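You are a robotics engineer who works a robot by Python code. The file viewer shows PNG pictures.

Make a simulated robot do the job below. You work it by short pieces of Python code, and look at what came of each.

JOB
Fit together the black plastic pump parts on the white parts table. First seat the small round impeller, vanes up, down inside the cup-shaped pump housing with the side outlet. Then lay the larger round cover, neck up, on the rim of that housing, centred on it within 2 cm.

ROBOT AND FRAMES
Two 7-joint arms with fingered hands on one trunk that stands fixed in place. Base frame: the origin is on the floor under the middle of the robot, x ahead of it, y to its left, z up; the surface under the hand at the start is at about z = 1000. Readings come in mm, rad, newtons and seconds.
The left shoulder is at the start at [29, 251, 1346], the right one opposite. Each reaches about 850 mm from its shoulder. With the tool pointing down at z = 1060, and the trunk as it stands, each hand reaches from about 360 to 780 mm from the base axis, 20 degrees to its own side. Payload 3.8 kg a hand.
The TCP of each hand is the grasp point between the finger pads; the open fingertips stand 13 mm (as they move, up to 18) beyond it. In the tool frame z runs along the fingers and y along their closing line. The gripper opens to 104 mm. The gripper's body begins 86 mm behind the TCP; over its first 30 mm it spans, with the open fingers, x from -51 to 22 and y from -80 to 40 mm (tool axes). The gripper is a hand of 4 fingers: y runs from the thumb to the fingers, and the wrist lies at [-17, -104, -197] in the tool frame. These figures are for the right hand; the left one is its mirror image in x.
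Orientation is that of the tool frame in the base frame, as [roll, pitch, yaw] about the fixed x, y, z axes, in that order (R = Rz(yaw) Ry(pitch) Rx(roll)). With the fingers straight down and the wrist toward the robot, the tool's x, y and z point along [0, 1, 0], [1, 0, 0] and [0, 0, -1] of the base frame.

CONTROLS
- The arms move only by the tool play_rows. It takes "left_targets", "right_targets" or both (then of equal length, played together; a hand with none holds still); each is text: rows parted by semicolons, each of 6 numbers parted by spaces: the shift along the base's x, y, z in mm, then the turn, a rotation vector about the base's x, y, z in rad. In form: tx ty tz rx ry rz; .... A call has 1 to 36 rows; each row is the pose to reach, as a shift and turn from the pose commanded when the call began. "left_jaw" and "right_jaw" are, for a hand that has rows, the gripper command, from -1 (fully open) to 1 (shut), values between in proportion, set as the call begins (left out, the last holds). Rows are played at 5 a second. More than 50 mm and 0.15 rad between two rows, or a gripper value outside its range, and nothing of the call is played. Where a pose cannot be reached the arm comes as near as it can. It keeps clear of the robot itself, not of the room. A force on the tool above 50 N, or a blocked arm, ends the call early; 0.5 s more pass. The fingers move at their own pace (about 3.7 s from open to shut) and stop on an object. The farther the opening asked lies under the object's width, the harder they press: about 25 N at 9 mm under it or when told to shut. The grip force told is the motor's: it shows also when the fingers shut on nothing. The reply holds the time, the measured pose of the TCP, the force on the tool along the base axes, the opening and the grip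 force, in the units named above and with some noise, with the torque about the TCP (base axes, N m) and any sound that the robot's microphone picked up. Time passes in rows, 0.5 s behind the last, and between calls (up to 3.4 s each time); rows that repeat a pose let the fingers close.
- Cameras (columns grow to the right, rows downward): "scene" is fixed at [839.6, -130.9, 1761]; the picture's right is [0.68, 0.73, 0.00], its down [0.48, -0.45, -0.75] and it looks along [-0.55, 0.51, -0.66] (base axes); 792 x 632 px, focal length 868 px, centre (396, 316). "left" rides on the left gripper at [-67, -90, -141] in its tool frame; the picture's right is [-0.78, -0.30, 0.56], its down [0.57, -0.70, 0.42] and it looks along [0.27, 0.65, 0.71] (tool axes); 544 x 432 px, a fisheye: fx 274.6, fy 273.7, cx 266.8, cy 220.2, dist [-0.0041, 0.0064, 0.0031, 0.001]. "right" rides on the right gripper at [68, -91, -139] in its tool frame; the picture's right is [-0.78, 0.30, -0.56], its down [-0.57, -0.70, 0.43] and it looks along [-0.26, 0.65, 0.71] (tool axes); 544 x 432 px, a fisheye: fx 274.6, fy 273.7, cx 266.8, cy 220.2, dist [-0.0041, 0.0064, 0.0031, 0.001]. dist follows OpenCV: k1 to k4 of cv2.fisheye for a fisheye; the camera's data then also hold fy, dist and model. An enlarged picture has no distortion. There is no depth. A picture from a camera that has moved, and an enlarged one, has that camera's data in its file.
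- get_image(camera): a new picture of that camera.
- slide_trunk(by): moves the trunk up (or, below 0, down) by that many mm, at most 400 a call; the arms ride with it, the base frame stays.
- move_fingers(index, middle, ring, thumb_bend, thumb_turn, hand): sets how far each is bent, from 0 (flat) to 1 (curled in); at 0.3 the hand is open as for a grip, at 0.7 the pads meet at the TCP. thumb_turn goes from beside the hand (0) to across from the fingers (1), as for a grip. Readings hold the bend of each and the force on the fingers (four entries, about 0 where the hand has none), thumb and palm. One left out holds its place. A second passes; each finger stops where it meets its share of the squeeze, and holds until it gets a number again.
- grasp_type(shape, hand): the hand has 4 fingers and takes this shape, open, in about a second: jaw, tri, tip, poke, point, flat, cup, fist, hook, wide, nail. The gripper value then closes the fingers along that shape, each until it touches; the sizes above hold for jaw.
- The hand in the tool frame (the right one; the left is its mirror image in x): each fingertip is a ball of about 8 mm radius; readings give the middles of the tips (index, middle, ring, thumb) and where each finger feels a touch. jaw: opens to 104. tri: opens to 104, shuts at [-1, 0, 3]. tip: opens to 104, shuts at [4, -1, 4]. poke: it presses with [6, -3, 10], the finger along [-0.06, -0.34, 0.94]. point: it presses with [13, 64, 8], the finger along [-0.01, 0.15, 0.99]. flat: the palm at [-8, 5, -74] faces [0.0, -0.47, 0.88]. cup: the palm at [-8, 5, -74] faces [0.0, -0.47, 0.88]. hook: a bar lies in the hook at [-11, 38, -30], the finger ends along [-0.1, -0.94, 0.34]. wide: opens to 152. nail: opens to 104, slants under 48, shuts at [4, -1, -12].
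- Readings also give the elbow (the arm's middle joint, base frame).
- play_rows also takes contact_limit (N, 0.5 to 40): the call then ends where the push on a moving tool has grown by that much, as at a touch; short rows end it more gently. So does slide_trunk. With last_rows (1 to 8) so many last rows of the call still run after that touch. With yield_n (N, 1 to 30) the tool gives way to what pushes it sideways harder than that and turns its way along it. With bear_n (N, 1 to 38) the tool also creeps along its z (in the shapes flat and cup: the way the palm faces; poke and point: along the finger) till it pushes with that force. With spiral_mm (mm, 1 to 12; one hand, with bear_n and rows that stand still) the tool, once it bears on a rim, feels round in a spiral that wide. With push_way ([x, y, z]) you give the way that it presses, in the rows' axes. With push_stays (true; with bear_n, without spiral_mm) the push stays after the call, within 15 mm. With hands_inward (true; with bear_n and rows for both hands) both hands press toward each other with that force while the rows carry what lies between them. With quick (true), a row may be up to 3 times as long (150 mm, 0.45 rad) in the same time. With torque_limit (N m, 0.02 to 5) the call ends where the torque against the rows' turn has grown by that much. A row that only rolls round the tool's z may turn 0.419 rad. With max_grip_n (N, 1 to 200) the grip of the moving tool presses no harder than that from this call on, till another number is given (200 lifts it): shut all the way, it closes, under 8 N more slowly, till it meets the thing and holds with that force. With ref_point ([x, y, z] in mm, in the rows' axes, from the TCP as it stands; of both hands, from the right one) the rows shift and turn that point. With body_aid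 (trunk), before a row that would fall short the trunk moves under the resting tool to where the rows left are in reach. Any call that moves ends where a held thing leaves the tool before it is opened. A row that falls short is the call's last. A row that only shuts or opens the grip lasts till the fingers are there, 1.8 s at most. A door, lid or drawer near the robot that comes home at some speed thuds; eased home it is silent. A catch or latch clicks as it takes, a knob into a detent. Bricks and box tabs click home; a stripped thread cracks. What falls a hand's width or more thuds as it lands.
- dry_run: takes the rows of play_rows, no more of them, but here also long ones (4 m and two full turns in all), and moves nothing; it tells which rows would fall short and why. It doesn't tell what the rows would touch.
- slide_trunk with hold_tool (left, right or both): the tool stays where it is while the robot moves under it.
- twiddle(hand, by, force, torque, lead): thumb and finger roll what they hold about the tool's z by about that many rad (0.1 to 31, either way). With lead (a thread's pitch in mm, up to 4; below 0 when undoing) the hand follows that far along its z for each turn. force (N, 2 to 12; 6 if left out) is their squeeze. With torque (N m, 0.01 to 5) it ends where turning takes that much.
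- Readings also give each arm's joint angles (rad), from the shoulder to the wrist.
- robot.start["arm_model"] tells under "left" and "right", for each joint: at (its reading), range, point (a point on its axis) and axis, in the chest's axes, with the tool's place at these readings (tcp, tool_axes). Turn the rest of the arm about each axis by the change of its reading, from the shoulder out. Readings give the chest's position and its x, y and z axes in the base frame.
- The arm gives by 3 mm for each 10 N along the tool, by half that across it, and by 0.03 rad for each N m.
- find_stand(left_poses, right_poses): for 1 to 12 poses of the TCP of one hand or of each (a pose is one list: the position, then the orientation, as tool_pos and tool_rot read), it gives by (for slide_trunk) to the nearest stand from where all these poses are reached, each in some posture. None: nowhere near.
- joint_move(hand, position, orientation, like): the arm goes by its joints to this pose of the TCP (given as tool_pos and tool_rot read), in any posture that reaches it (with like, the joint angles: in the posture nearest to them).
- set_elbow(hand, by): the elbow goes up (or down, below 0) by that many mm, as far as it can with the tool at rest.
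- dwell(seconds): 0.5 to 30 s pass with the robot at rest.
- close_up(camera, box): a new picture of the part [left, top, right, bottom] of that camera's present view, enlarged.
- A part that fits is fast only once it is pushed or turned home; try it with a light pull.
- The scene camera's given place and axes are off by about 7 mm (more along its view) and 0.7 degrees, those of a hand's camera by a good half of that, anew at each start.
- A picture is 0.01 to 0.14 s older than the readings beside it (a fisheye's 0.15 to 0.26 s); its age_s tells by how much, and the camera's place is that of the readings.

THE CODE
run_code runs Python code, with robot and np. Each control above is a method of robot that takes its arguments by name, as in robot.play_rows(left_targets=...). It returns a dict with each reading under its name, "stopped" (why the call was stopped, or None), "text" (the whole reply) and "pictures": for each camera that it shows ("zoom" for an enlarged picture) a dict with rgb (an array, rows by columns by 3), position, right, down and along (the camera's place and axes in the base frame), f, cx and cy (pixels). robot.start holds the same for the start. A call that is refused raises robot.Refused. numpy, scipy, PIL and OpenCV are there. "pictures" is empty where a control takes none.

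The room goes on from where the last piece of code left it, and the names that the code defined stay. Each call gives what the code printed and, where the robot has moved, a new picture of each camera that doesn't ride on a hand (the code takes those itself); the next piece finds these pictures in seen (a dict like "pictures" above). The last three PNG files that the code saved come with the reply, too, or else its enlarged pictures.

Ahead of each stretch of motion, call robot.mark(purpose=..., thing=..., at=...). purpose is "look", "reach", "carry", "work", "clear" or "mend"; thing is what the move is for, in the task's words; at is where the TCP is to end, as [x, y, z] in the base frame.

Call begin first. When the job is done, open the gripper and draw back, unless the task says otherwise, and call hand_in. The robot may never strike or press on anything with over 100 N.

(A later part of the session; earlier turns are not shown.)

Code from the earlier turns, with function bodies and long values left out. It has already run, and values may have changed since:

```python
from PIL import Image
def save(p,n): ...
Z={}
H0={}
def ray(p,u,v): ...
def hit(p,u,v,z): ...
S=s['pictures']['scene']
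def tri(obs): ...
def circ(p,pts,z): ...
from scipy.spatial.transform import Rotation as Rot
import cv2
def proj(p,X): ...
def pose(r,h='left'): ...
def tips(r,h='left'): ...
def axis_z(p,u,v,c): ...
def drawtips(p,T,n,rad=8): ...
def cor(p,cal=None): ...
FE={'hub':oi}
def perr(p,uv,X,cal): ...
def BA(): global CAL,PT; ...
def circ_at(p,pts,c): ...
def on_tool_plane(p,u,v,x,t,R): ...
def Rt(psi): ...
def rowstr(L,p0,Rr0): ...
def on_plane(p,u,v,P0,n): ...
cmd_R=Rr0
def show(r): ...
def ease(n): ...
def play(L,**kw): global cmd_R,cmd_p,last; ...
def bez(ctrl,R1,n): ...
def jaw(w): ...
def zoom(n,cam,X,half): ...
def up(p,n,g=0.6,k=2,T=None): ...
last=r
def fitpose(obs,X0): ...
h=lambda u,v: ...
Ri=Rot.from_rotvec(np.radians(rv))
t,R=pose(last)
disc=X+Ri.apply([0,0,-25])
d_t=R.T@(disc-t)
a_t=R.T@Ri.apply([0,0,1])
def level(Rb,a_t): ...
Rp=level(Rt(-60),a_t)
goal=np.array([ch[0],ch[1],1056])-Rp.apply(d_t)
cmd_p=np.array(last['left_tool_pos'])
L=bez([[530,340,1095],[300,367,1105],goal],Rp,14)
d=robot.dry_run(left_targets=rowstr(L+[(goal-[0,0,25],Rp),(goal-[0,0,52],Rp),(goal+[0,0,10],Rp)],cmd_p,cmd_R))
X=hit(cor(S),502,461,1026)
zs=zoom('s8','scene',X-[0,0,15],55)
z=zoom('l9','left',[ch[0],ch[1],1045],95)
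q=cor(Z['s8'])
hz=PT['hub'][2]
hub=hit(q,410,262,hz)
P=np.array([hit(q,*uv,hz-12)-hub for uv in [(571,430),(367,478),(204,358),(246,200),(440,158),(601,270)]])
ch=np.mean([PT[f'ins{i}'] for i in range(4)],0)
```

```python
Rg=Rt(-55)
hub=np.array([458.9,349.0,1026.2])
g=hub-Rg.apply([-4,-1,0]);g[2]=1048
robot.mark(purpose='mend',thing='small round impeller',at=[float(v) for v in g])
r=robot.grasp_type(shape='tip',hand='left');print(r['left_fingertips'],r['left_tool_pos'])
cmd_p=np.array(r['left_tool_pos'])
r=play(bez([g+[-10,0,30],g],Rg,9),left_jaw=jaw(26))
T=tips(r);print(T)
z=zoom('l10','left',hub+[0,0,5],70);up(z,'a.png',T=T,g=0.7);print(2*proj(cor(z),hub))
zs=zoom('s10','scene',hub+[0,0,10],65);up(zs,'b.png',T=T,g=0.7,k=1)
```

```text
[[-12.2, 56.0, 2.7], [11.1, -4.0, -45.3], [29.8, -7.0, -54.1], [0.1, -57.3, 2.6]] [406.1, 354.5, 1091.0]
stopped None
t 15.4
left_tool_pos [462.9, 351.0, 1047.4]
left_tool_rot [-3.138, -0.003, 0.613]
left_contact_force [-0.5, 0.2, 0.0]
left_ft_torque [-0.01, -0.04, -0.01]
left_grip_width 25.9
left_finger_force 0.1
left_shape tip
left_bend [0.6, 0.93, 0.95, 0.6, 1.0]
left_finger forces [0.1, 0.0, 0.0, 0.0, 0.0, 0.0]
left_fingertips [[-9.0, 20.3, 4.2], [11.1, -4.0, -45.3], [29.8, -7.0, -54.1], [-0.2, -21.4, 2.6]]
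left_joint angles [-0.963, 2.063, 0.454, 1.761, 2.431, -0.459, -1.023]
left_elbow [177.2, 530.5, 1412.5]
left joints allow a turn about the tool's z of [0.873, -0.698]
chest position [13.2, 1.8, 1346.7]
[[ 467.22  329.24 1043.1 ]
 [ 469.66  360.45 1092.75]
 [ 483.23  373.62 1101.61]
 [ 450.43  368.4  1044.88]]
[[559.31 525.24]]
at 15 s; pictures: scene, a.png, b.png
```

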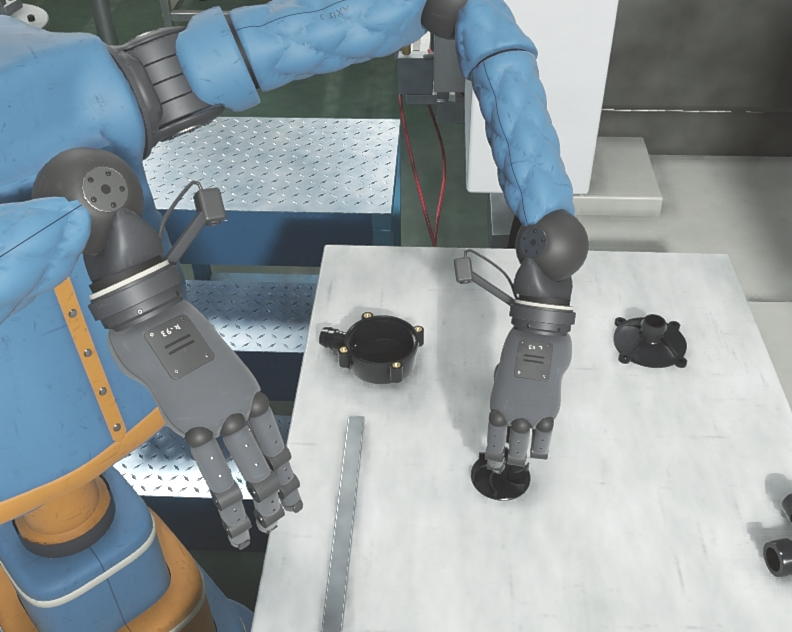

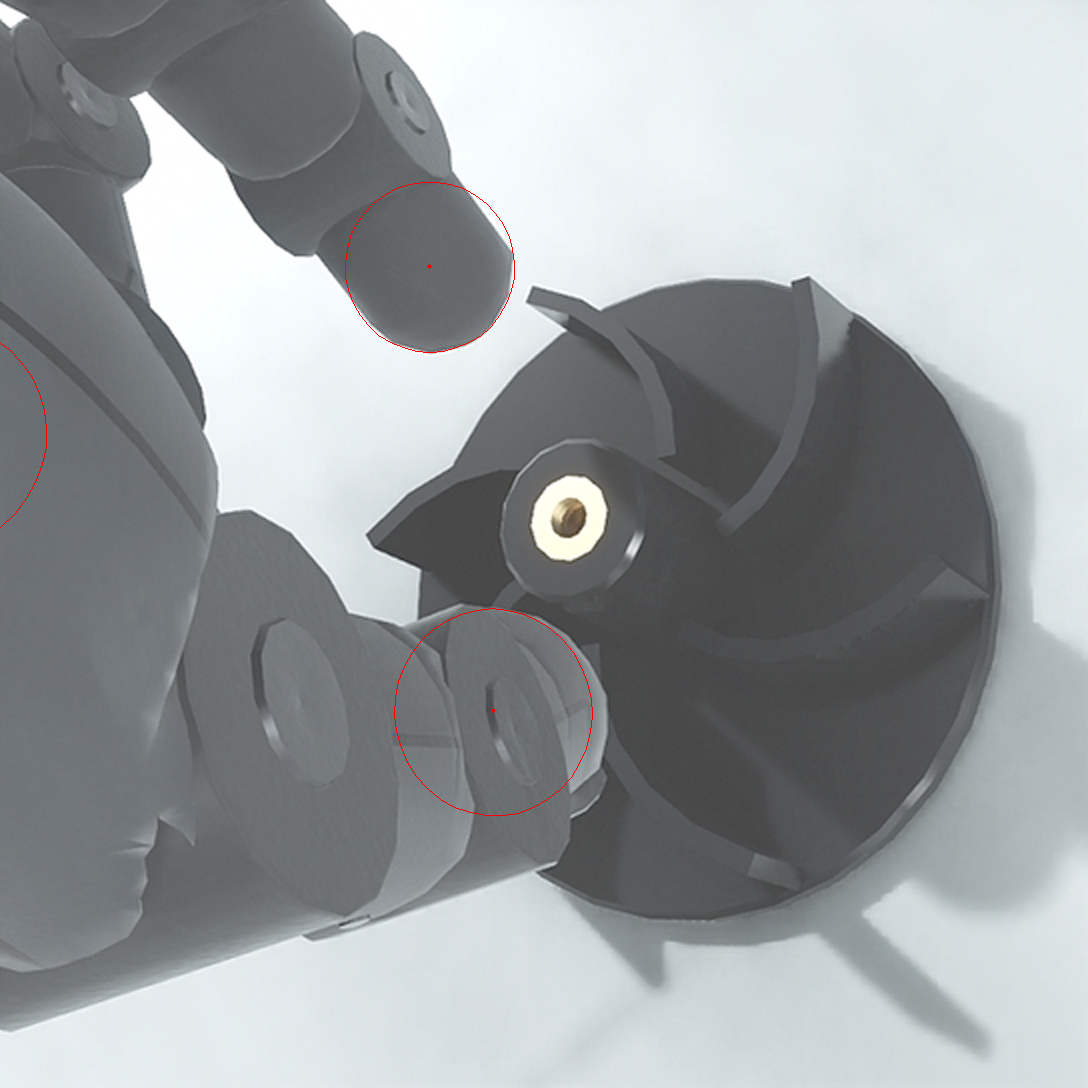

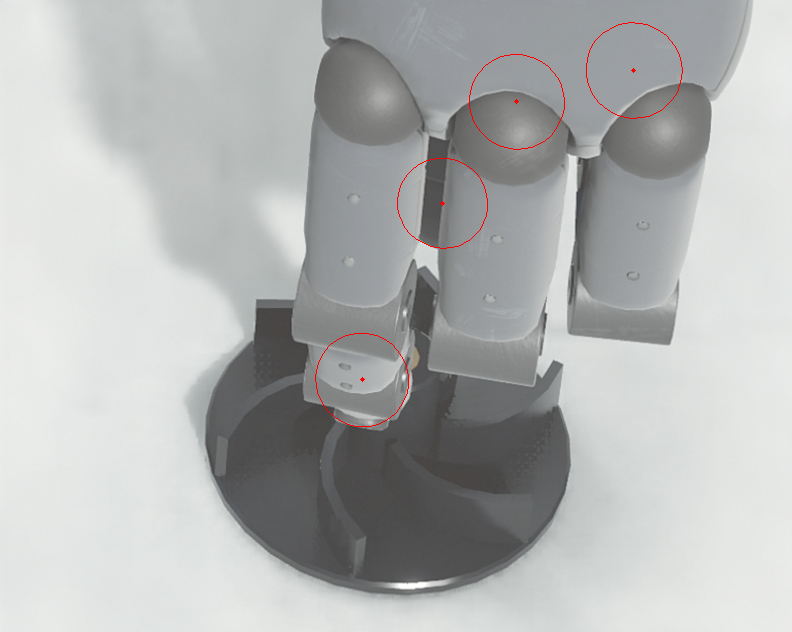

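```python
print(hit(cor(Z['l10']),569/2,517/2,1026.2))
X,e=tri([(cor(Z['l10']),569/2,517/2),(cor(Z['s8']),410,262)]);print(X,e)
hub=np.array([458.5,348.9,1026.0])
Rg=Rt(-43)
g=hub-Rg.apply([-4.4,-0.7,0]);g[2]=1024.0;print(g)
cmd_p=np.array(last['left_tool_pos'])
robot.mark(purpose='mend',thing='small round impeller',at=[float(v) for v in g])
L=bez([g+[0,0,12],g],Rg,7);L=[(p,Rt(-55+12*min(1,(i+1)/4))) for i,(p,_) in enumerate(L)]
r=play(L,contact_limit=3)
T=tips(r);print(T,(T[0]+T[3])/2)
z=zoom('l11','left',hub+[0,0,-5],65);up(z,'a.png',T=T,g=0.7);print(2*proj(cor(z),hub))
zs=zoom('s11','scene',hub+[0,0,-5],55);up(zs,'b.png',T=T,g=0.7,k=1)
```

```text
[ 458.    348.15 1026.2 ]
[ 458.49  348.48 1026.01] [0.5, 0.5]
[ 462.01  351.64 1024.  ]
stopped None
t 17.3
left_tool_pos [460.0, 351.7, 1023.4]
left_tool_rot [-3.138, -0.001, 0.822]
left_contact_force [-0.6, -0.5, 0.5]
left_ft_torque [-0.01, 0.01, -0.03]
left_grip_width 25.9
left_finger_force 0.1
left_shape tip
left_bend [0.6, 0.93, 0.95, 0.6, 1.0]
left_finger forces [0.0, 0.0, 0.1, 0.0, 0.2, 0.0]
left_fingertips [[-9.0, 20.3, 4.2], [11.1, -4.0, -45.3], [29.8, -7.0, -54.1], [-0.2, -21.4, 2.6]]
left_joint angles [-0.927, 2.135, 0.288, 1.836, 2.393, -0.202, -0.798]
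left_elbow [188.6, 518.9, 1427.2]
left joints allow a turn about the tool's z of [0.698, -0.524]
chest position [13.1, 1.7, 1346.7]
[[ 468.73  331.3  1019.12]
 [ 464.71  362.41 1068.73]
 [ 475.26  378.12 1077.55]
 [ 444.18  366.13 1020.88]] [ 456.46  348.72 1020.  ]
[[509.31 501.49]]
at 17 s; pictures: scene, a.png, b.png
```

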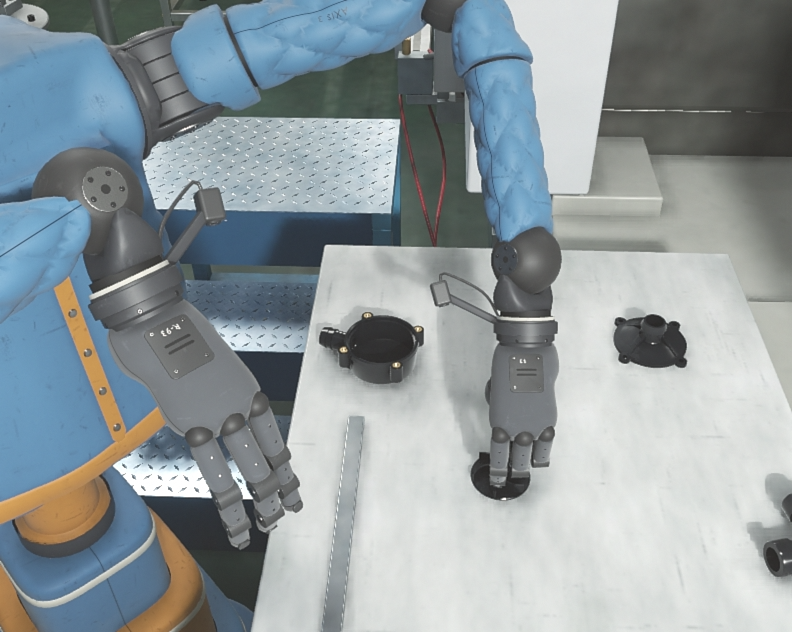

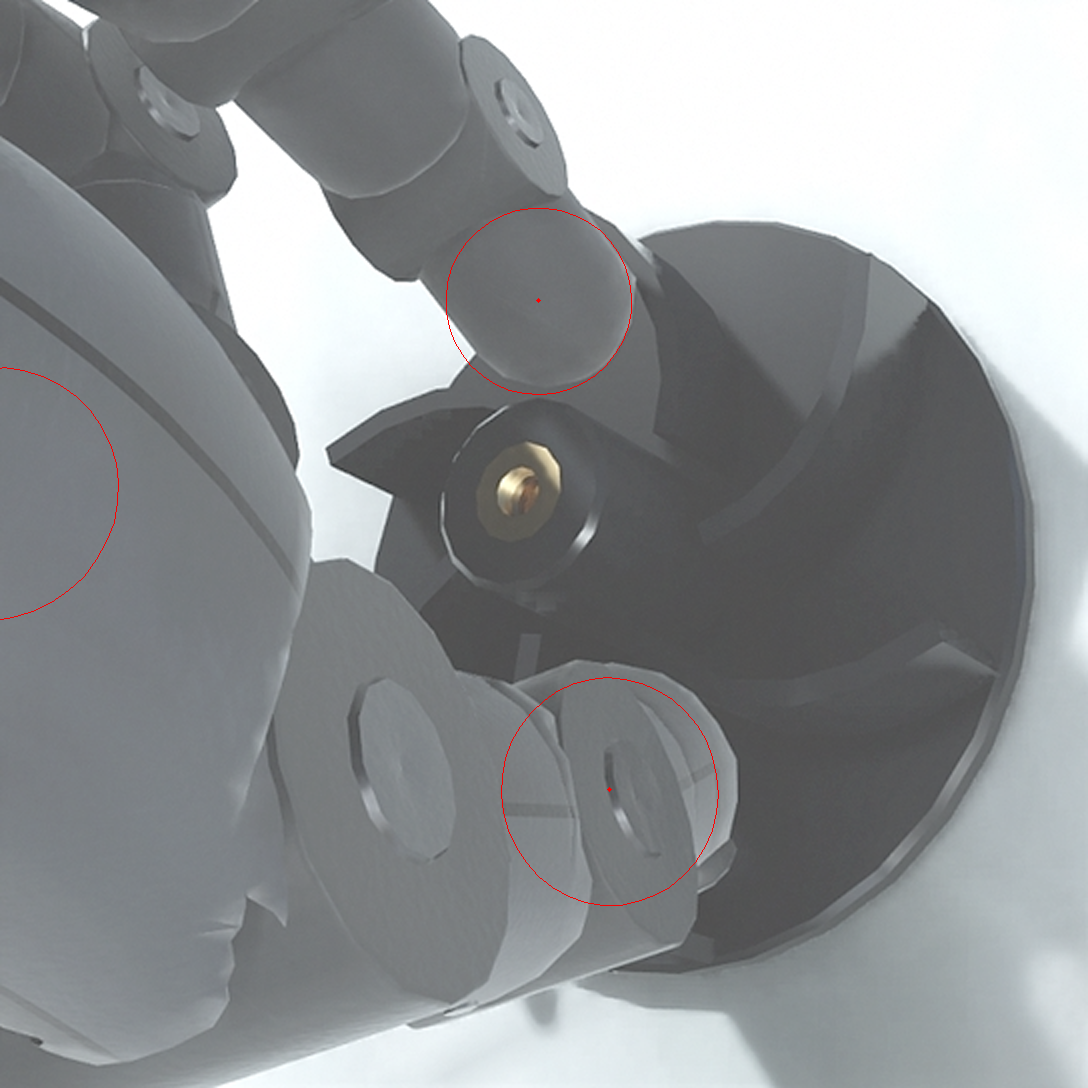

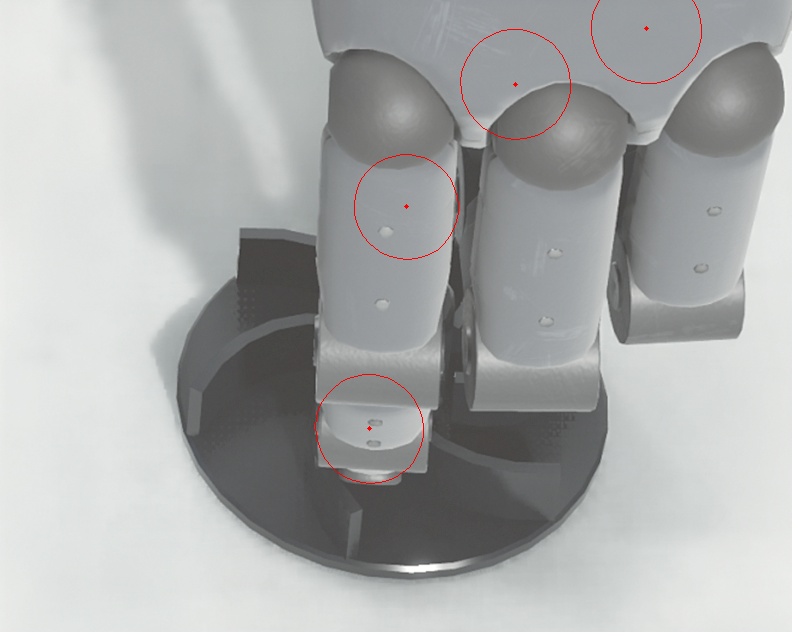

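```python
cmd_p=np.array(last['left_tool_pos'])
g=cmd_p+[1.9,0.0,0.5]
robot.mark(purpose='mend',thing='small round impeller',at=[float(v) for v in g])
r=play([(g,cmd_R)]*6,left_jaw=1,max_grip_n=9)
T=tips(r);print(T,(T[0]+T[3])/2)
z=zoom('l12','left',hub+[0,0,-5],65);up(z,'a.png',T=T,g=0.7);print(2*proj(cor(z),hub))
zs=zoom('s12','scene',hub+[0,0,-5],55);up(zs,'b.png',g=0.7,k=1)
```

```text
stopped None
t 18.9
left_tool_pos [462.5, 352.0, 1023.2]
left_tool_rot [-3.138, -0.001, 0.822]
left_contact_force [0.6, -0.7, 1.7]
left_mean force [0.1, -0.28, 0.6]
left_ft_torque [-0.02, -0.02, -0.03]
left_grip_width 9.2
left_finger_force 9.3
left_shape tip
left_bend [0.68, 0.97, 0.99, 0.64, 1.0]
left_finger forces [7.7, 0.1, 0.0, 0.0, 7.6, 0.0]
left_fingertips [[-7.6, 9.5, 3.8], [11.0, -3.0, -51.0], [30.1, -6.9, -59.9], [1.8, -15.1, 1.9]]
left_touch [[-4.8, 4.8, 4.8], None, None, [-2.6, -9.6, 3.6]]
left_joint angles [-0.934, 2.136, 0.298, 1.829, 2.395, -0.208, -0.798]
left_elbow [193.1, 519.2, 1426.3]
left joints allow a turn about the tool's z of [0.698, -0.524]
chest position [13.2, 1.7, 1346.7]
[[ 464.28  339.98 1019.36]
 [ 467.89  361.94 1074.22]
 [ 478.05  378.56 1083.15]
 [ 452.66  363.6  1021.36]] [ 458.47  351.79 1020.36]
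[[504.88 500.63]]
at 19 s; pictures: scene, a.png, b.png
```

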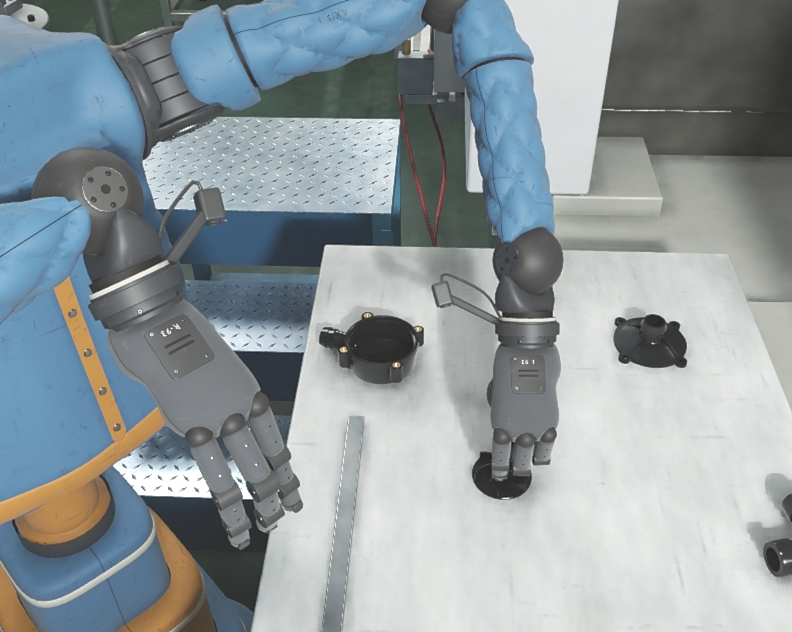

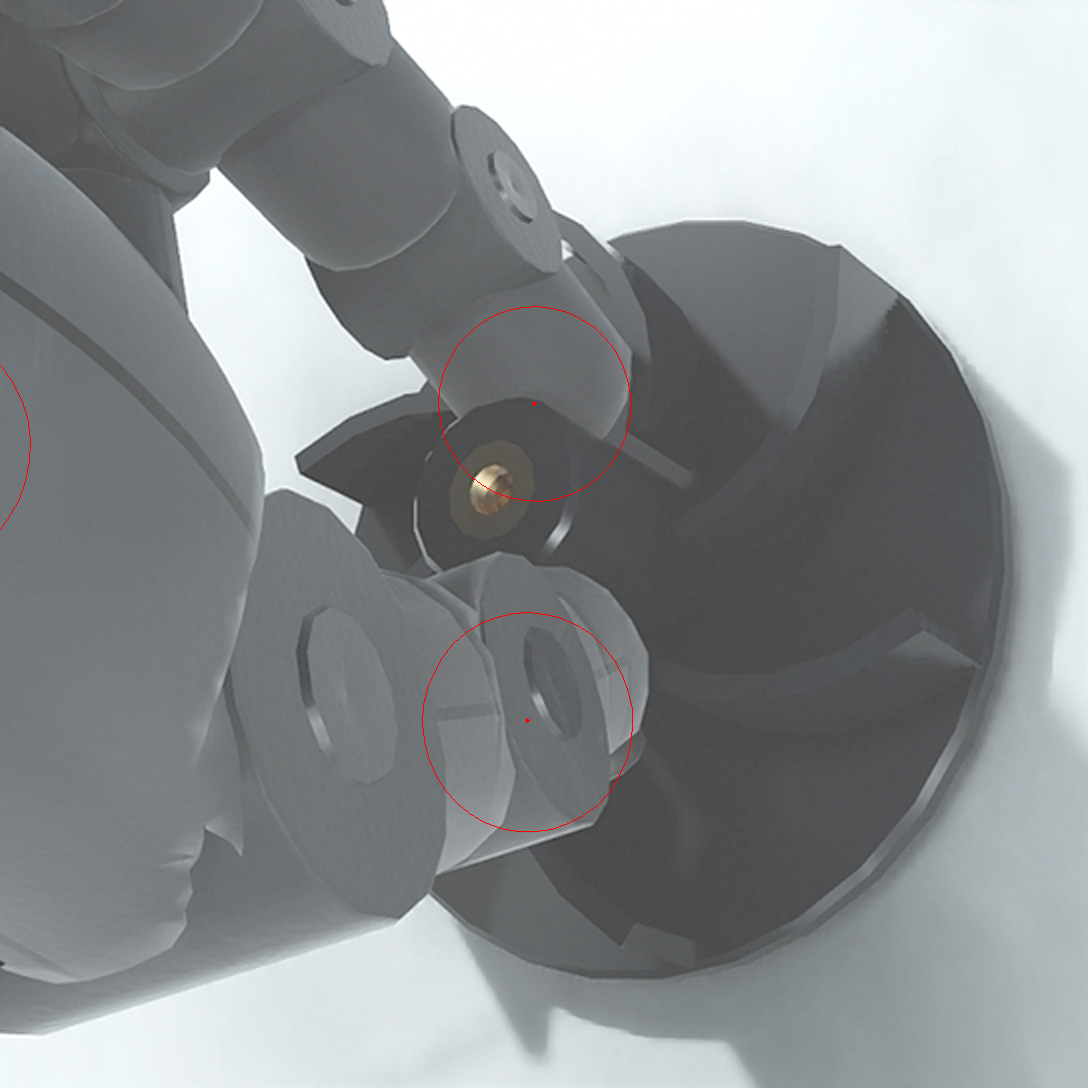

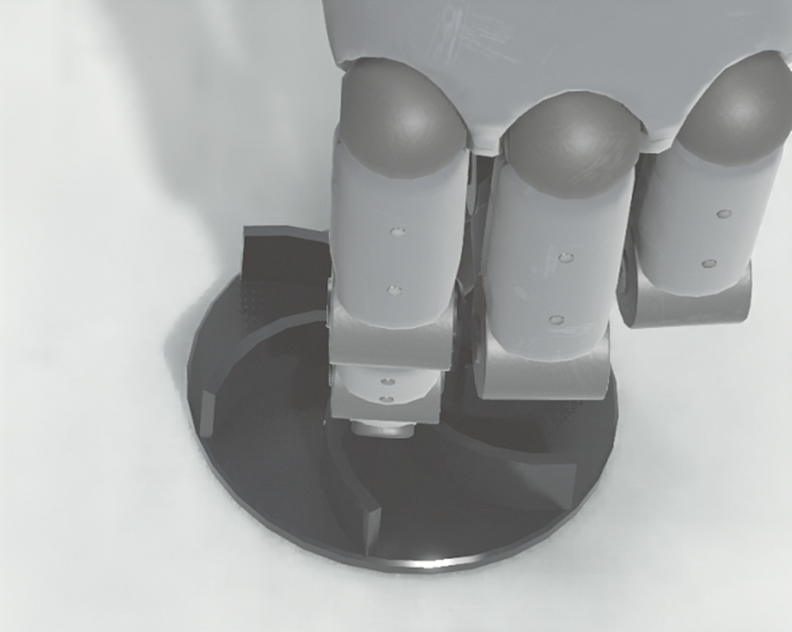

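```python
cmd_p=np.array(last['left_tool_pos'])
g=cmd_p+[-3,0,16]
robot.mark(purpose='carry',thing='small round impeller',at=[float(v) for v in g])
r=play(bez([cmd_p+[0,0,10],g],cmd_R,5))
def zoombox(n,cam,b):
    z=robot.close_up(camera=cam,box=b)['pictures']['zoom'];z['cam']=cam;Z[n]=z;return z
t,R=pose(r)
z=zoom('l13','left',t+[-4,-3,-2],65);up(z,'a.png',g=0.7);print(z['cx'],z['cy'],z['f'],Z['l12']['cx'],Z['l12']['cy'],Z['l12']['f'])
zs=zoom('s13','scene',t+[-4,-3,-8],55);up(zs,'b.png',g=0.7,k=1)
```

```text
stopped None
t 20.2
left_tool_pos [461.0, 352.7, 1039.7]
left_tool_rot [-3.138, -0.001, 0.822]
left_contact_force [-0.4, 0.1, -0.4]
left_ft_torque [0.02, 0.02, -0.02]
left_grip_width 9.2
left_finger_force 8.8
left_shape tip
left_bend [0.68, 1.0, 1.0, 0.64, 1.0]
left_finger forces [7.3, 0.0, 0.0, 0.1, 7.6, 0.1]
left_fingertips [[-7.6, 9.5, 3.8], [11.2, -2.4, -57.7], [29.9, -5.7, -63.8], [1.8, -15.1, 1.9]]
left_touch [[-4.9, 4.1, 4.5], None, None, [-2.1, -10.0, 3.6]]
left_joint angles [-0.862, 2.133, 0.262, 1.852, 2.384, -0.232, -0.771]
left_elbow [184.4, 519.0, 1434.6]
left joints allow a turn about the tool's z of [1.047, -0.524]
chest position [13.2, 1.7, 1346.7]
249.2 45.3 1069.1 240.5 33.3 1064.1
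at 20 s; pictures: scene, a.png, b.png
```

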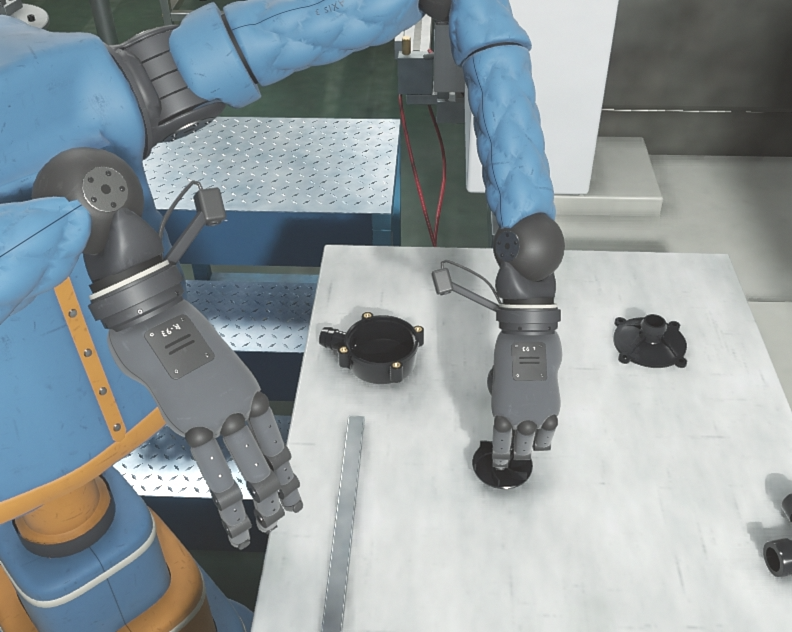

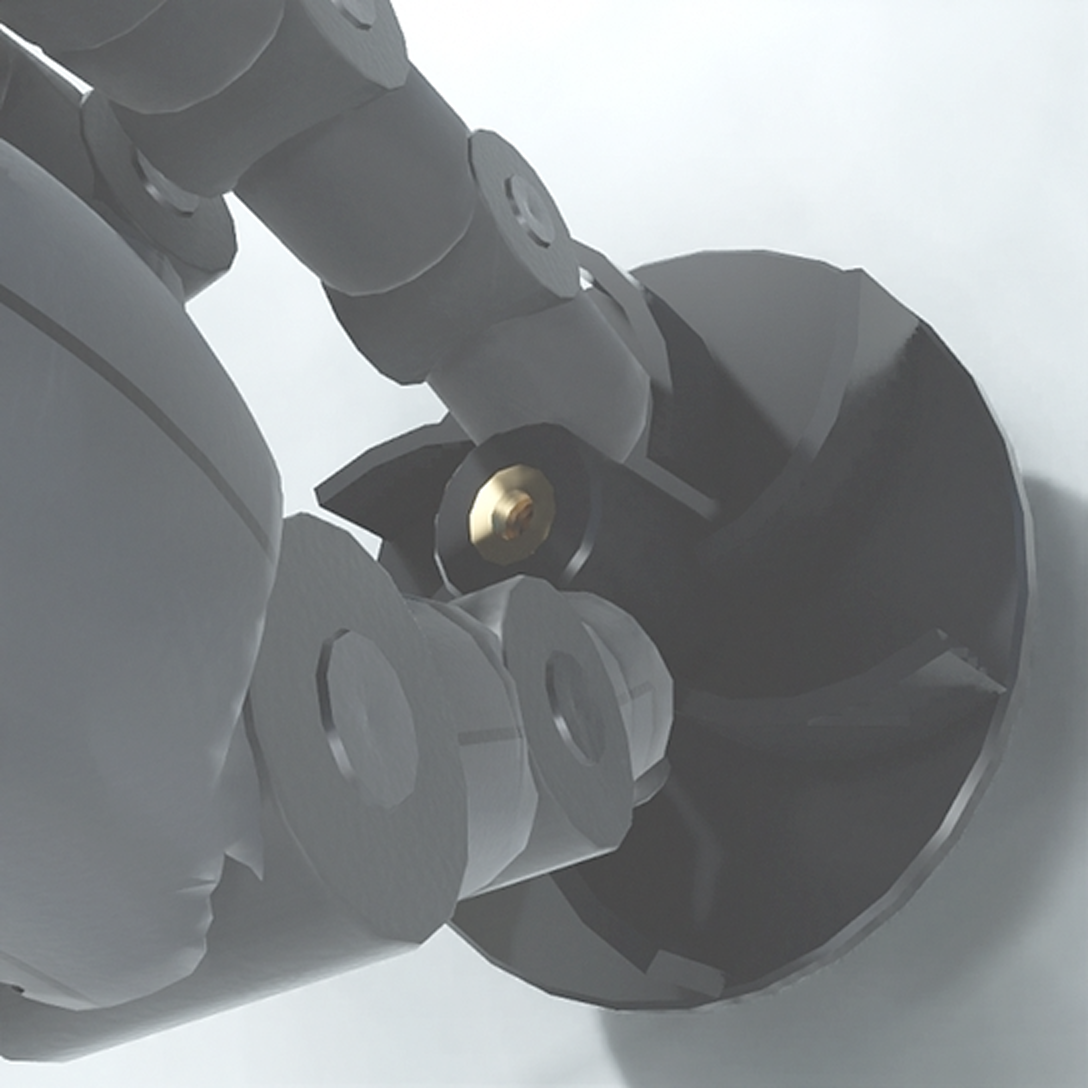

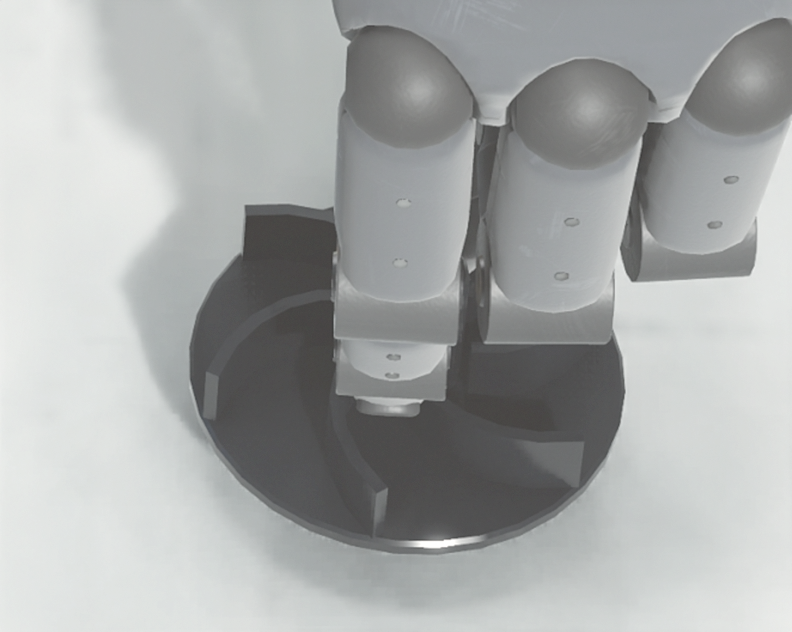

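```python
obs=[(Z['l13'],k,h(*uv)) for k,uv in dict(hub=(511,514),v1=(317,497),v3=(852,271),v4=(944,639),v5=(653,961)).items()]+[(Z['s13'],k,uv) for k,uv in dict(v1=(583,437),v2=(381,490),v3=(211,372),v4=(245,209)).items()]
X,rv,e=fitpose(obs,hub+[0,0,16]);print(X,rv,e)
Ri=Rot.from_rotvec(np.radians(rv));print('axis',Ri.apply([0,0,1]))
t,R=pose(last);disc=X+Ri.apply([0,0,-25]);d_t=R.T@(disc-t);a_t=R.T@Ri.apply([0,0,1]);print(d_t,a_t)
Rp=Rt(-58)
goal=np.array([233.3,374.8,1054])-Rp.apply(d_t);print(goal)
cmd_p=np.array(last['left_tool_pos'])
L=bez([[420,357,1085],[300,370,1090],goal],Rp,14)
print(np.array([p for p,_ in L]))
d=robot.dry_run(left_targets=rowstr(L+[(goal-[0,0,25],Rp),(goal-[0,0,52],Rp),(goal+[0,0,10],Rp)],cmd_p,cmd_R));print(d['text'])
if 'every row is in reach' in d['text'] and e<1.2:
    robot.mark(purpose='carry',thing='small round impeller',at=[float(v) for v in goal])
    r=play(L);T=tips(r)
    z=zoom('l14','left',[ch[0],ch[1],1045],100);up(z,'a.png',g=0.7)
    zs=zoom('s14','scene',[ch[0],ch[1],1040],62);up(zs,'b.png',g=0.7,k=1)
```

```text
[ 457.24  350.84 1042.29] [ 0.57  1.19 16.7 ] 1.0359910888756818
axis [ 0.02 -0.01  1.  ]
[-4.19 -1.93 22.4 ] [ 0.01  0.02 -1.  ]
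[ 237.88  375.39 1076.4 ]
[[ 458.65  352.95 1042.17]
 [ 451.49  353.7  1048.46]
 [ 439.29  355.   1056.54]
 [ 422.41  356.79 1064.6 ]
 [ 401.79  358.97 1071.54]
 [ 378.6   361.42 1076.89]
 [ 354.05  363.98 1080.53]
 [ 329.31  366.53 1082.52]
 [ 305.51  368.95 1083.03]
 [ 283.75  371.1  1082.33]
 [ 265.1   372.9  1080.76]
 [ 250.59  374.25 1078.8 ]
 [ 241.21  375.1  1077.1 ]
 [ 237.88  375.39 1076.4 ]]
every row is in reach
left fingertips at the last pose, as now bent (base frame): [[236.0, 362.0, 1083.0], [246.0, 381.0, 1145.0], [260.0, 394.0, 1151.0], [230.0, 387.0, 1085.0]]
stopped None
t 23.6
left_tool_pos [238.2, 373.1, 1077.3]
left_tool_rot [-3.139, 0.001, 0.556]
left_contact_force [0.6, 0.1, -0.1]
left_ft_torque [-0.02, 0.02, 0.0]
left_grip_width 8.3
left_finger_force 8.9
left_shape tip
left_bend [0.68, 1.0, 1.0, 0.65, 1.0]
left_finger forces [8.1, 0.0, 0.1, 0.1, 8.7, 0.0]
left_fingertips [[-7.6, 9.5, 3.8], [11.2, -2.4, -57.7], [29.9, -5.7, -63.8], [0.4, -14.9, 3.6]]
left_touch [[-4.8, 5.6, 4.1], None, None, [-2.9, -10.4, 2.9]]
left_joint angles [0.403, 2.098, -1.042, 2.395, 2.423, -0.386, -1.326]
left_elbow [-7.3, 543.9, 1478.6]
left joints allow a turn about the tool's z of [3.142, -0.349]
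chest position [11.2, 1.2, 1346.1]
at 24 s; pictures: scene, a.png, b.png
```

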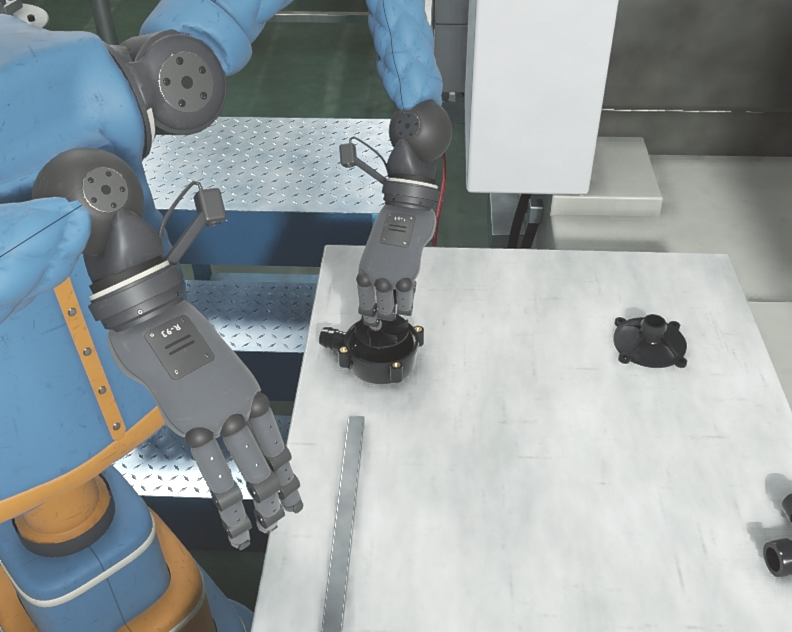

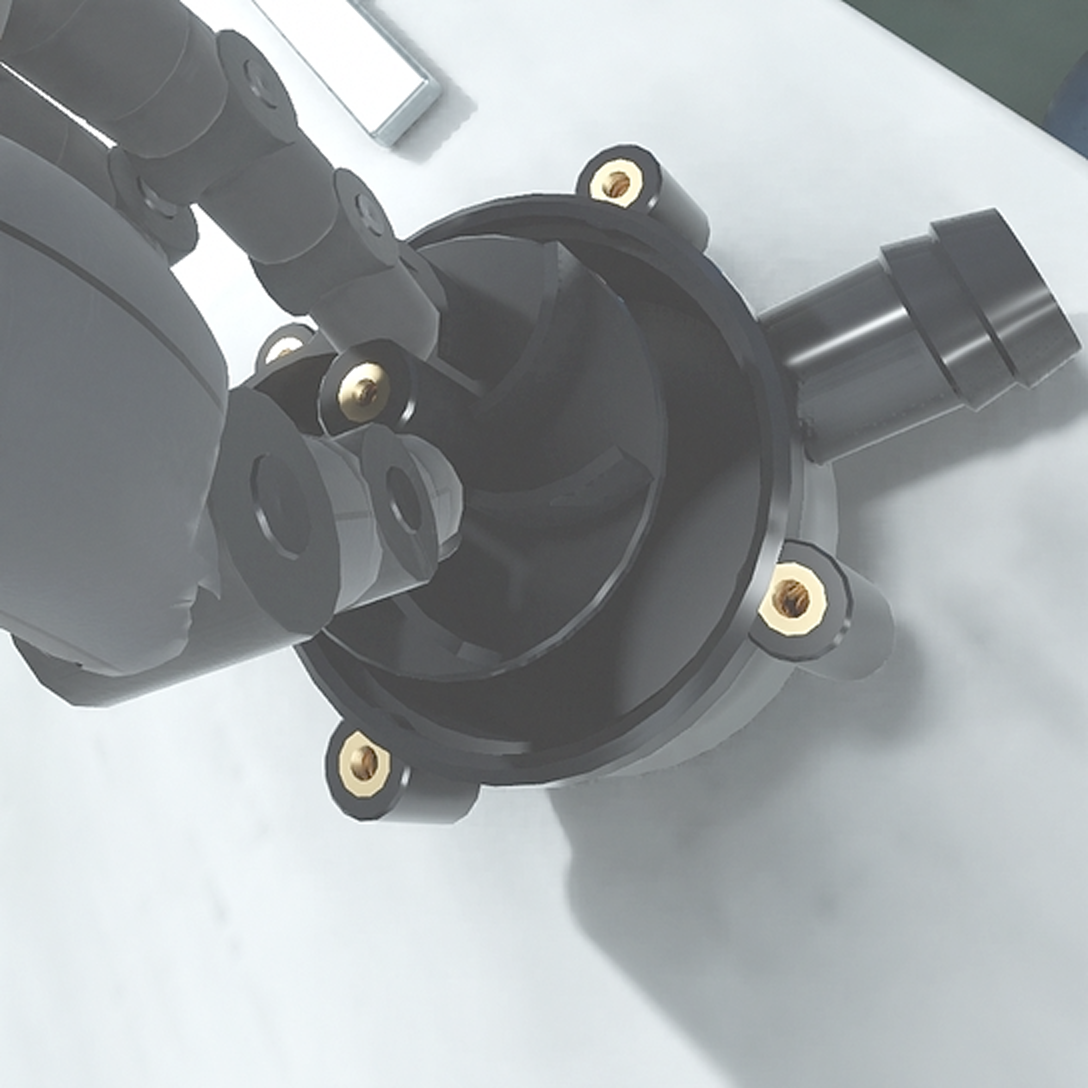

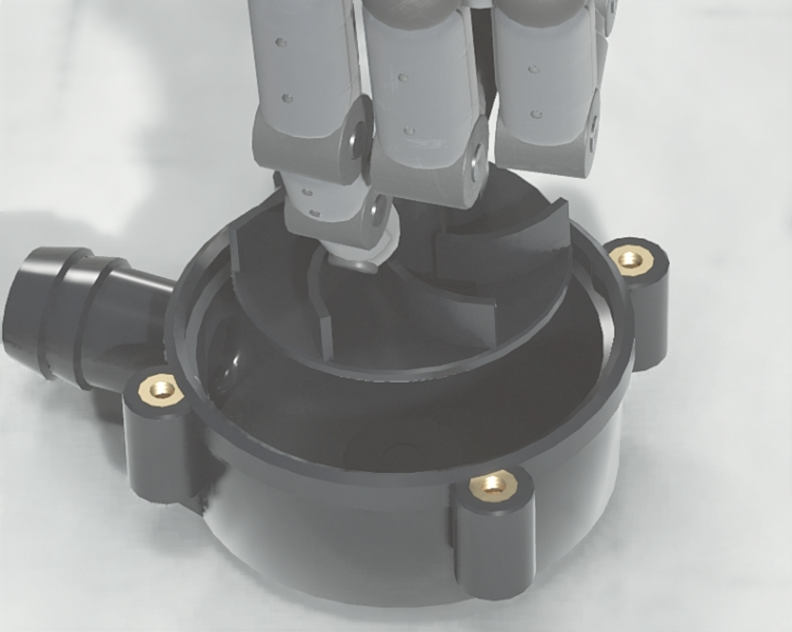

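```python
ql,qs=cor(Z['l14']),cor(Z['s14'])
I0=tri([(ql,*h(791,598)),(cor(Z['h']),357,160)]);I1=tri([(ql,*h(365,762)),(qs,630,259)]);I3=tri([(ql,*h(616,184)),(qs,160,390)]);I2=tri([(ql,*h(287,357)),(qs,493,485)])
print(I0,I1,I2,I3);hc=(I0[0]+I1[0]+I2[0]+I3[0])/4;print(hc,(I1[0]+I3[0])/2)
obs=[(Z['l14'],k,h(*uv)) for k,uv in dict(hub=(364,392),v3=(551,243),v4=(619,450),v5=(460,647)).items()]+[(Z['s14'],k,uv) for k,uv in dict(v1=(495,302),v2=(325,317),v3=(233,228)).items()]
X,rv,e=fitpose(obs,goal);print(X,rv,e)
Ri=Rot.from_rotvec(np.radians(rv));disc=X+Ri.apply([0,0,-25]);print('disc',disc)
t,R=pose(last);print(t+R@d_t)
print(circ(qs,[(233,275),(290,346),(400,373),(500,350),(570,260)],disc[2]+1.5),circ(ql,[h(*u) for u in [(490,237),(620,300),(664,420),(640,520),(540,645),(430,677),(350,650)]],disc[2]+1.5))
```

```text
(array([ 190.29,  389.03, 1042.65]), [0.4, 0.4]) (array([ 252.85,  417.73, 1042.58]), [0.5, 0.5]) (array([ 281.65,  354.71, 1042.49]), [0.7, 0.7]) (array([ 218.86,  326.29, 1042.4 ]), [0.0, 0.0])
[ 235.91  371.94 1042.53] [ 235.86  372.01 1042.49]
[ 234.98  372.74 1082.23] [ 0.74 -0.82  5.6 ] 0.9664583848022873
disc [ 235.32  373.08 1057.23]
[ 233.57  372.56 1054.91]
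(array([235.9 , 373.62,  32.56]), np.float64(0.13514348583151303)) (array([234.76, 372.72,  32.22]), np.float64(0.6615058185125875))
at 24 s; pictures: none, as the robot has not moved
```

```python
cmd_p=np.array(last['left_tool_pos'])
g=cmd_p+[0.7,-0.9,-52]
robot.mark(purpose='carry',thing='small round impeller',at=[float(v) for v in g])
zz=[3,8,13,18,23,28,33,38,42,45,47.5,49.3,50.7,52]
L=[(cmd_p+[0.7*min(1,d/12),-0.9*min(1,d/12),-d],cmd_R) for d in zz]
r=play(L,contact_limit=2.5)
z=zoom('l15','left',[ch[0],ch[1],1025],110);up(z,'a.png',g=0.6)
zs=zoom('s15','scene',[ch[0],ch[1],1040],62);up(zs,'b.png',g=0.6,k=1)
```

```text
stopped stopped in row 14 (left hand): the force on the tool changed by as much as was asked; the commanded pose now lies on the row's line, as far along as the tool got
t 27.0
left_tool_pos [238.7, 371.7, 1027.1]
left_tool_rot [-3.138, 0.003, 0.559]
left_contact_force [0.9, 0.6, 2.4]
left_ft_torque [-0.01, -0.03, 0.01]
left_grip_width 7.9
left_finger_force 8.5
left_shape tip
left_bend [0.68, 1.0, 1.0, 0.65, 1.0]
left_finger forces [8.4, 0.1, 0.0, 0.0, 9.6, 0.0]
left_fingertips [[-8.2, 9.9, 3.6], [11.2, -2.4, -57.7], [29.9, -5.7, -63.8], [0.4, -14.9, 3.6]]
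left_touch [[-4.6, 4.5, 4.9], None, None, [-1.8, -10.2, 2.9]]
left_joint angles [0.293, 1.965, -1.065, 2.332, 2.304, -0.283, -1.309]
left_elbow [15.8, 554.9, 1446.6]
left joints allow a turn about the tool's z of [3.316, -0.524]
chest position [11.0, 1.3, 1346.1]
stopped in row 14 (left hand) the force on the tool changed by as much as was asked; the commanded pose now lies on the row's line, as far along as the tool got
at 27 s; pictures: scene, a.png, b.png
```

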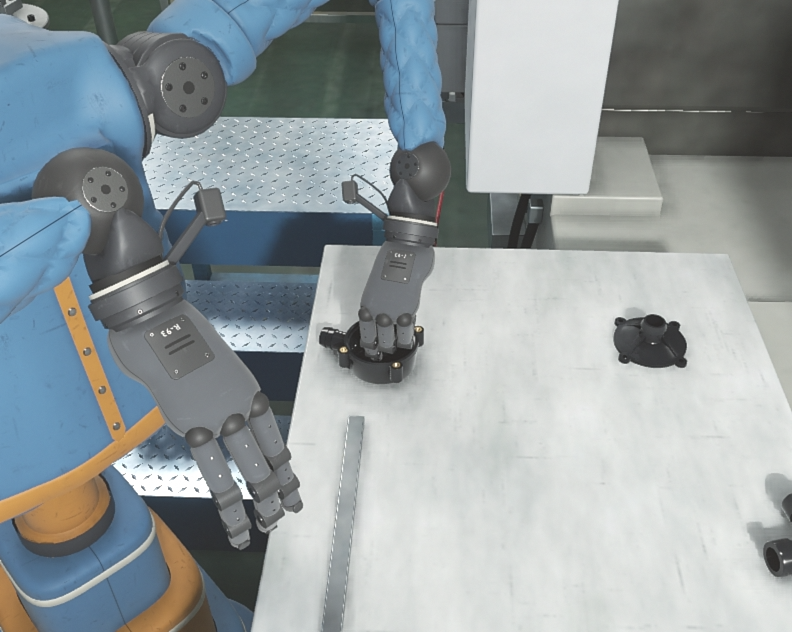

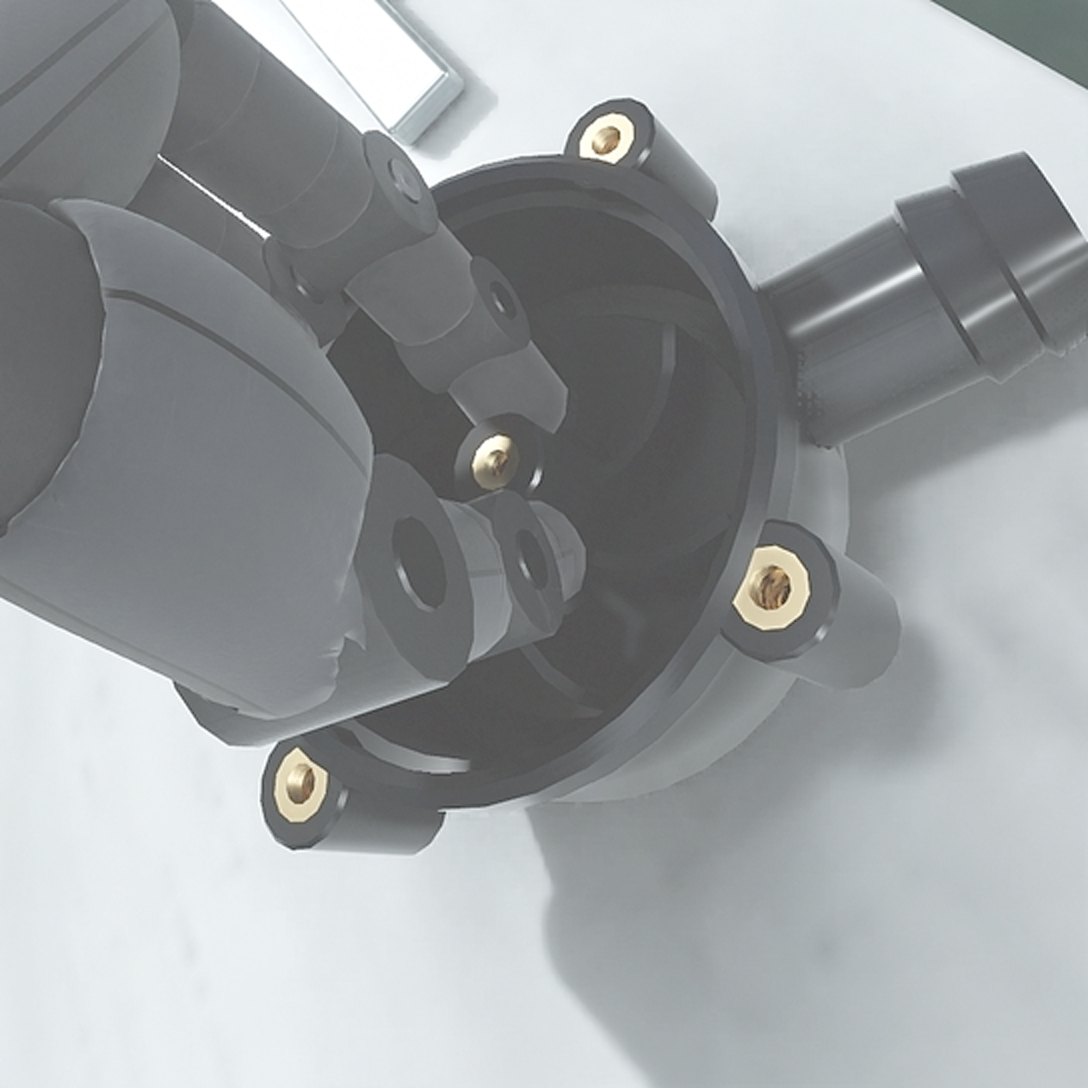

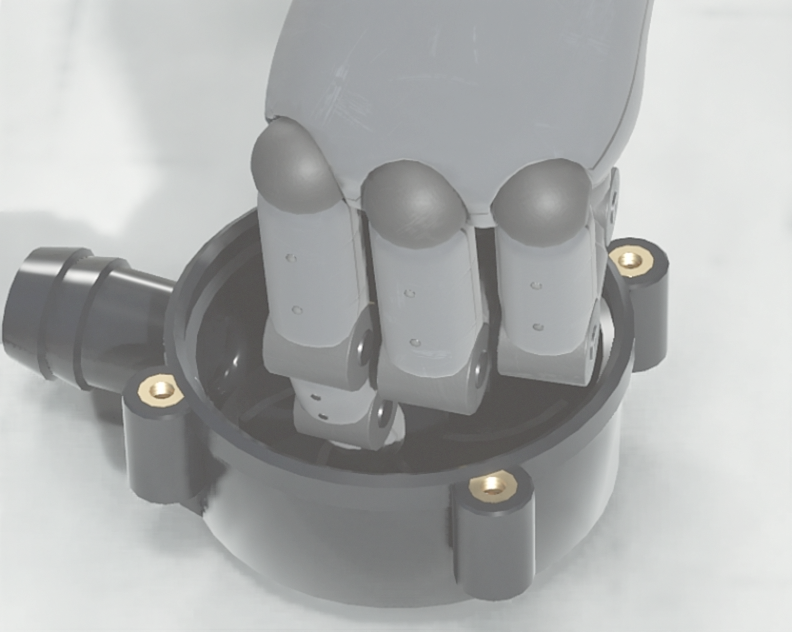

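```python
cmd_p=np.array(last['left_tool_pos'])
g=cmd_p+[0,0,48]
robot.mark(purpose='clear',thing='small round impeller',at=[float(v) for v in g])
r=play([(cmd_p.copy(),cmd_R)],left_jaw=jaw(26))
if r['left_grip_width']>22 and max(r['left_finger forces'])<1:
    r=play(bez([g],cmd_R,6))
z=zoom('l16','left',[ch[0],ch[1],1030],100);up(z,'a.png',g=0.6)
zs=zoom('s16','scene',[ch[0],ch[1],1040],62);up(zs,'b.png',g=0.6,k=1)
# where might the white box be?
im=np.ascontiguousarray(H0['left']['rgb']).astype('uint8').copy()
for uv in [(588,194),(615,0)]:
    o,d=ray(cor(S),*uv)
    for tt in range(900,1700,100):
        X=o+tt*d;p=proj(cor(H0['left']),X)[0];print(uv,X,p);cv2.circle(im,(int(p[0]),int(p[1])),2,(255,0,0),-1)
Image.fromarray(im).save('c.png')
```

```text
stopped None
t 28.5
left_tool_pos [238.3, 371.7, 1026.6]
left_tool_rot [-3.138, 0.003, 0.559]
left_contact_force [1.1, 0.2, 0.1]
left_mean force [0.01, 0.07, 0.57]
left_ft_torque [0.01, 0.0, 0.0]
left_grip_width 27.7
left_finger_force 0.1
left_shape tip
left_bend [0.6, 0.94, 0.96, 0.58, 1.0]
left_finger forces [0.2, 0.1, 0.0, 0.0, 0.0, 0.0]
left_fingertips [[-9.5, 20.1, 4.1], [11.2, -3.6, -46.6], [30.0, -6.4, -53.8], [0.8, -23.7, 3.1]]
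left_joint angles [0.291, 1.965, -1.065, 2.334, 2.302, -0.281, -1.309]
left_elbow [15.8, 554.9, 1446.6]
left joints allow a turn about the tool's z of [3.316, -0.524]
chest position [11.1, 1.3, 1346.1]
stopped None
t 30.1
left_tool_pos [239.6, 372.9, 1076.3]
left_tool_rot [-3.138, 0.001, 0.559]
left_contact_force [0.5, 0.0, 0.1]
left_ft_torque [-0.02, -0.02, 0.02]
left_grip_width 26.3
left_finger_force 0.0
left_shape tip
left_bend [0.6, 0.93, 0.95, 0.59, 1.0]
left_finger forces [0.0, 0.1, 0.0, 0.0, 0.1, 0.0]
left_fingertips [[-9.5, 20.1, 4.1], [10.5, -3.6, -45.8], [29.1, -7.4, -53.3], [0.6, -22.2, 3.1]]
left_joint angles [0.421, 2.082, -1.054, 2.389, 2.381, -0.389, -1.29]
left_elbow [-10.0, 543.0, 1481.6]
left joints allow a turn about the tool's z of [3.142, -0.349]
chest position [10.9, 1.2, 1346.1]
(588, 194) [ 417.35  495.16 1283.48] [215.58 226.64]
(588, 194) [ 370.59  565.95 1230.56] [211.71 323.03]
(588, 194) [ 323.82  636.74 1177.63] [211.54 386.27]
(588, 194) [ 277.05  707.53 1124.7 ] [212.47 427.12]
(588, 194) [ 230.29  778.33 1071.78] [213.56 454.73]
(588, 194) [ 183.52  849.12 1018.85] [214.56 474.4 ]
(588, 194) [136.75 919.91 965.92] [215.42 489.04]
(588, 194) [ 89.99 990.7  912.99] [216.15 500.34]
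(615, 0) [ 369.98  560.86 1448.8 ] [-28.81 232.  ]
(615, 0) [ 317.95  638.95 1414.24] [-10.73 364.78]
(615, 0) [ 265.92  717.05 1379.68] [ 17.33 442.56]
(615, 0) [ 213.89  795.14 1345.12] [ 40.69 488.21]
(615, 0) [ 161.86  873.23 1310.56] [ 58.4  517.02]
(615, 0) [ 109.83  951.33 1276.  ] [ 71.83 536.52]
(615, 0) [  57.8  1029.42 1241.44] [ 82.21 550.49]
(615, 0) [   5.77 1107.51 1206.88] [ 90.42 560.94]
at 30 s; pictures: scene, a.png, b.png, c.png
```

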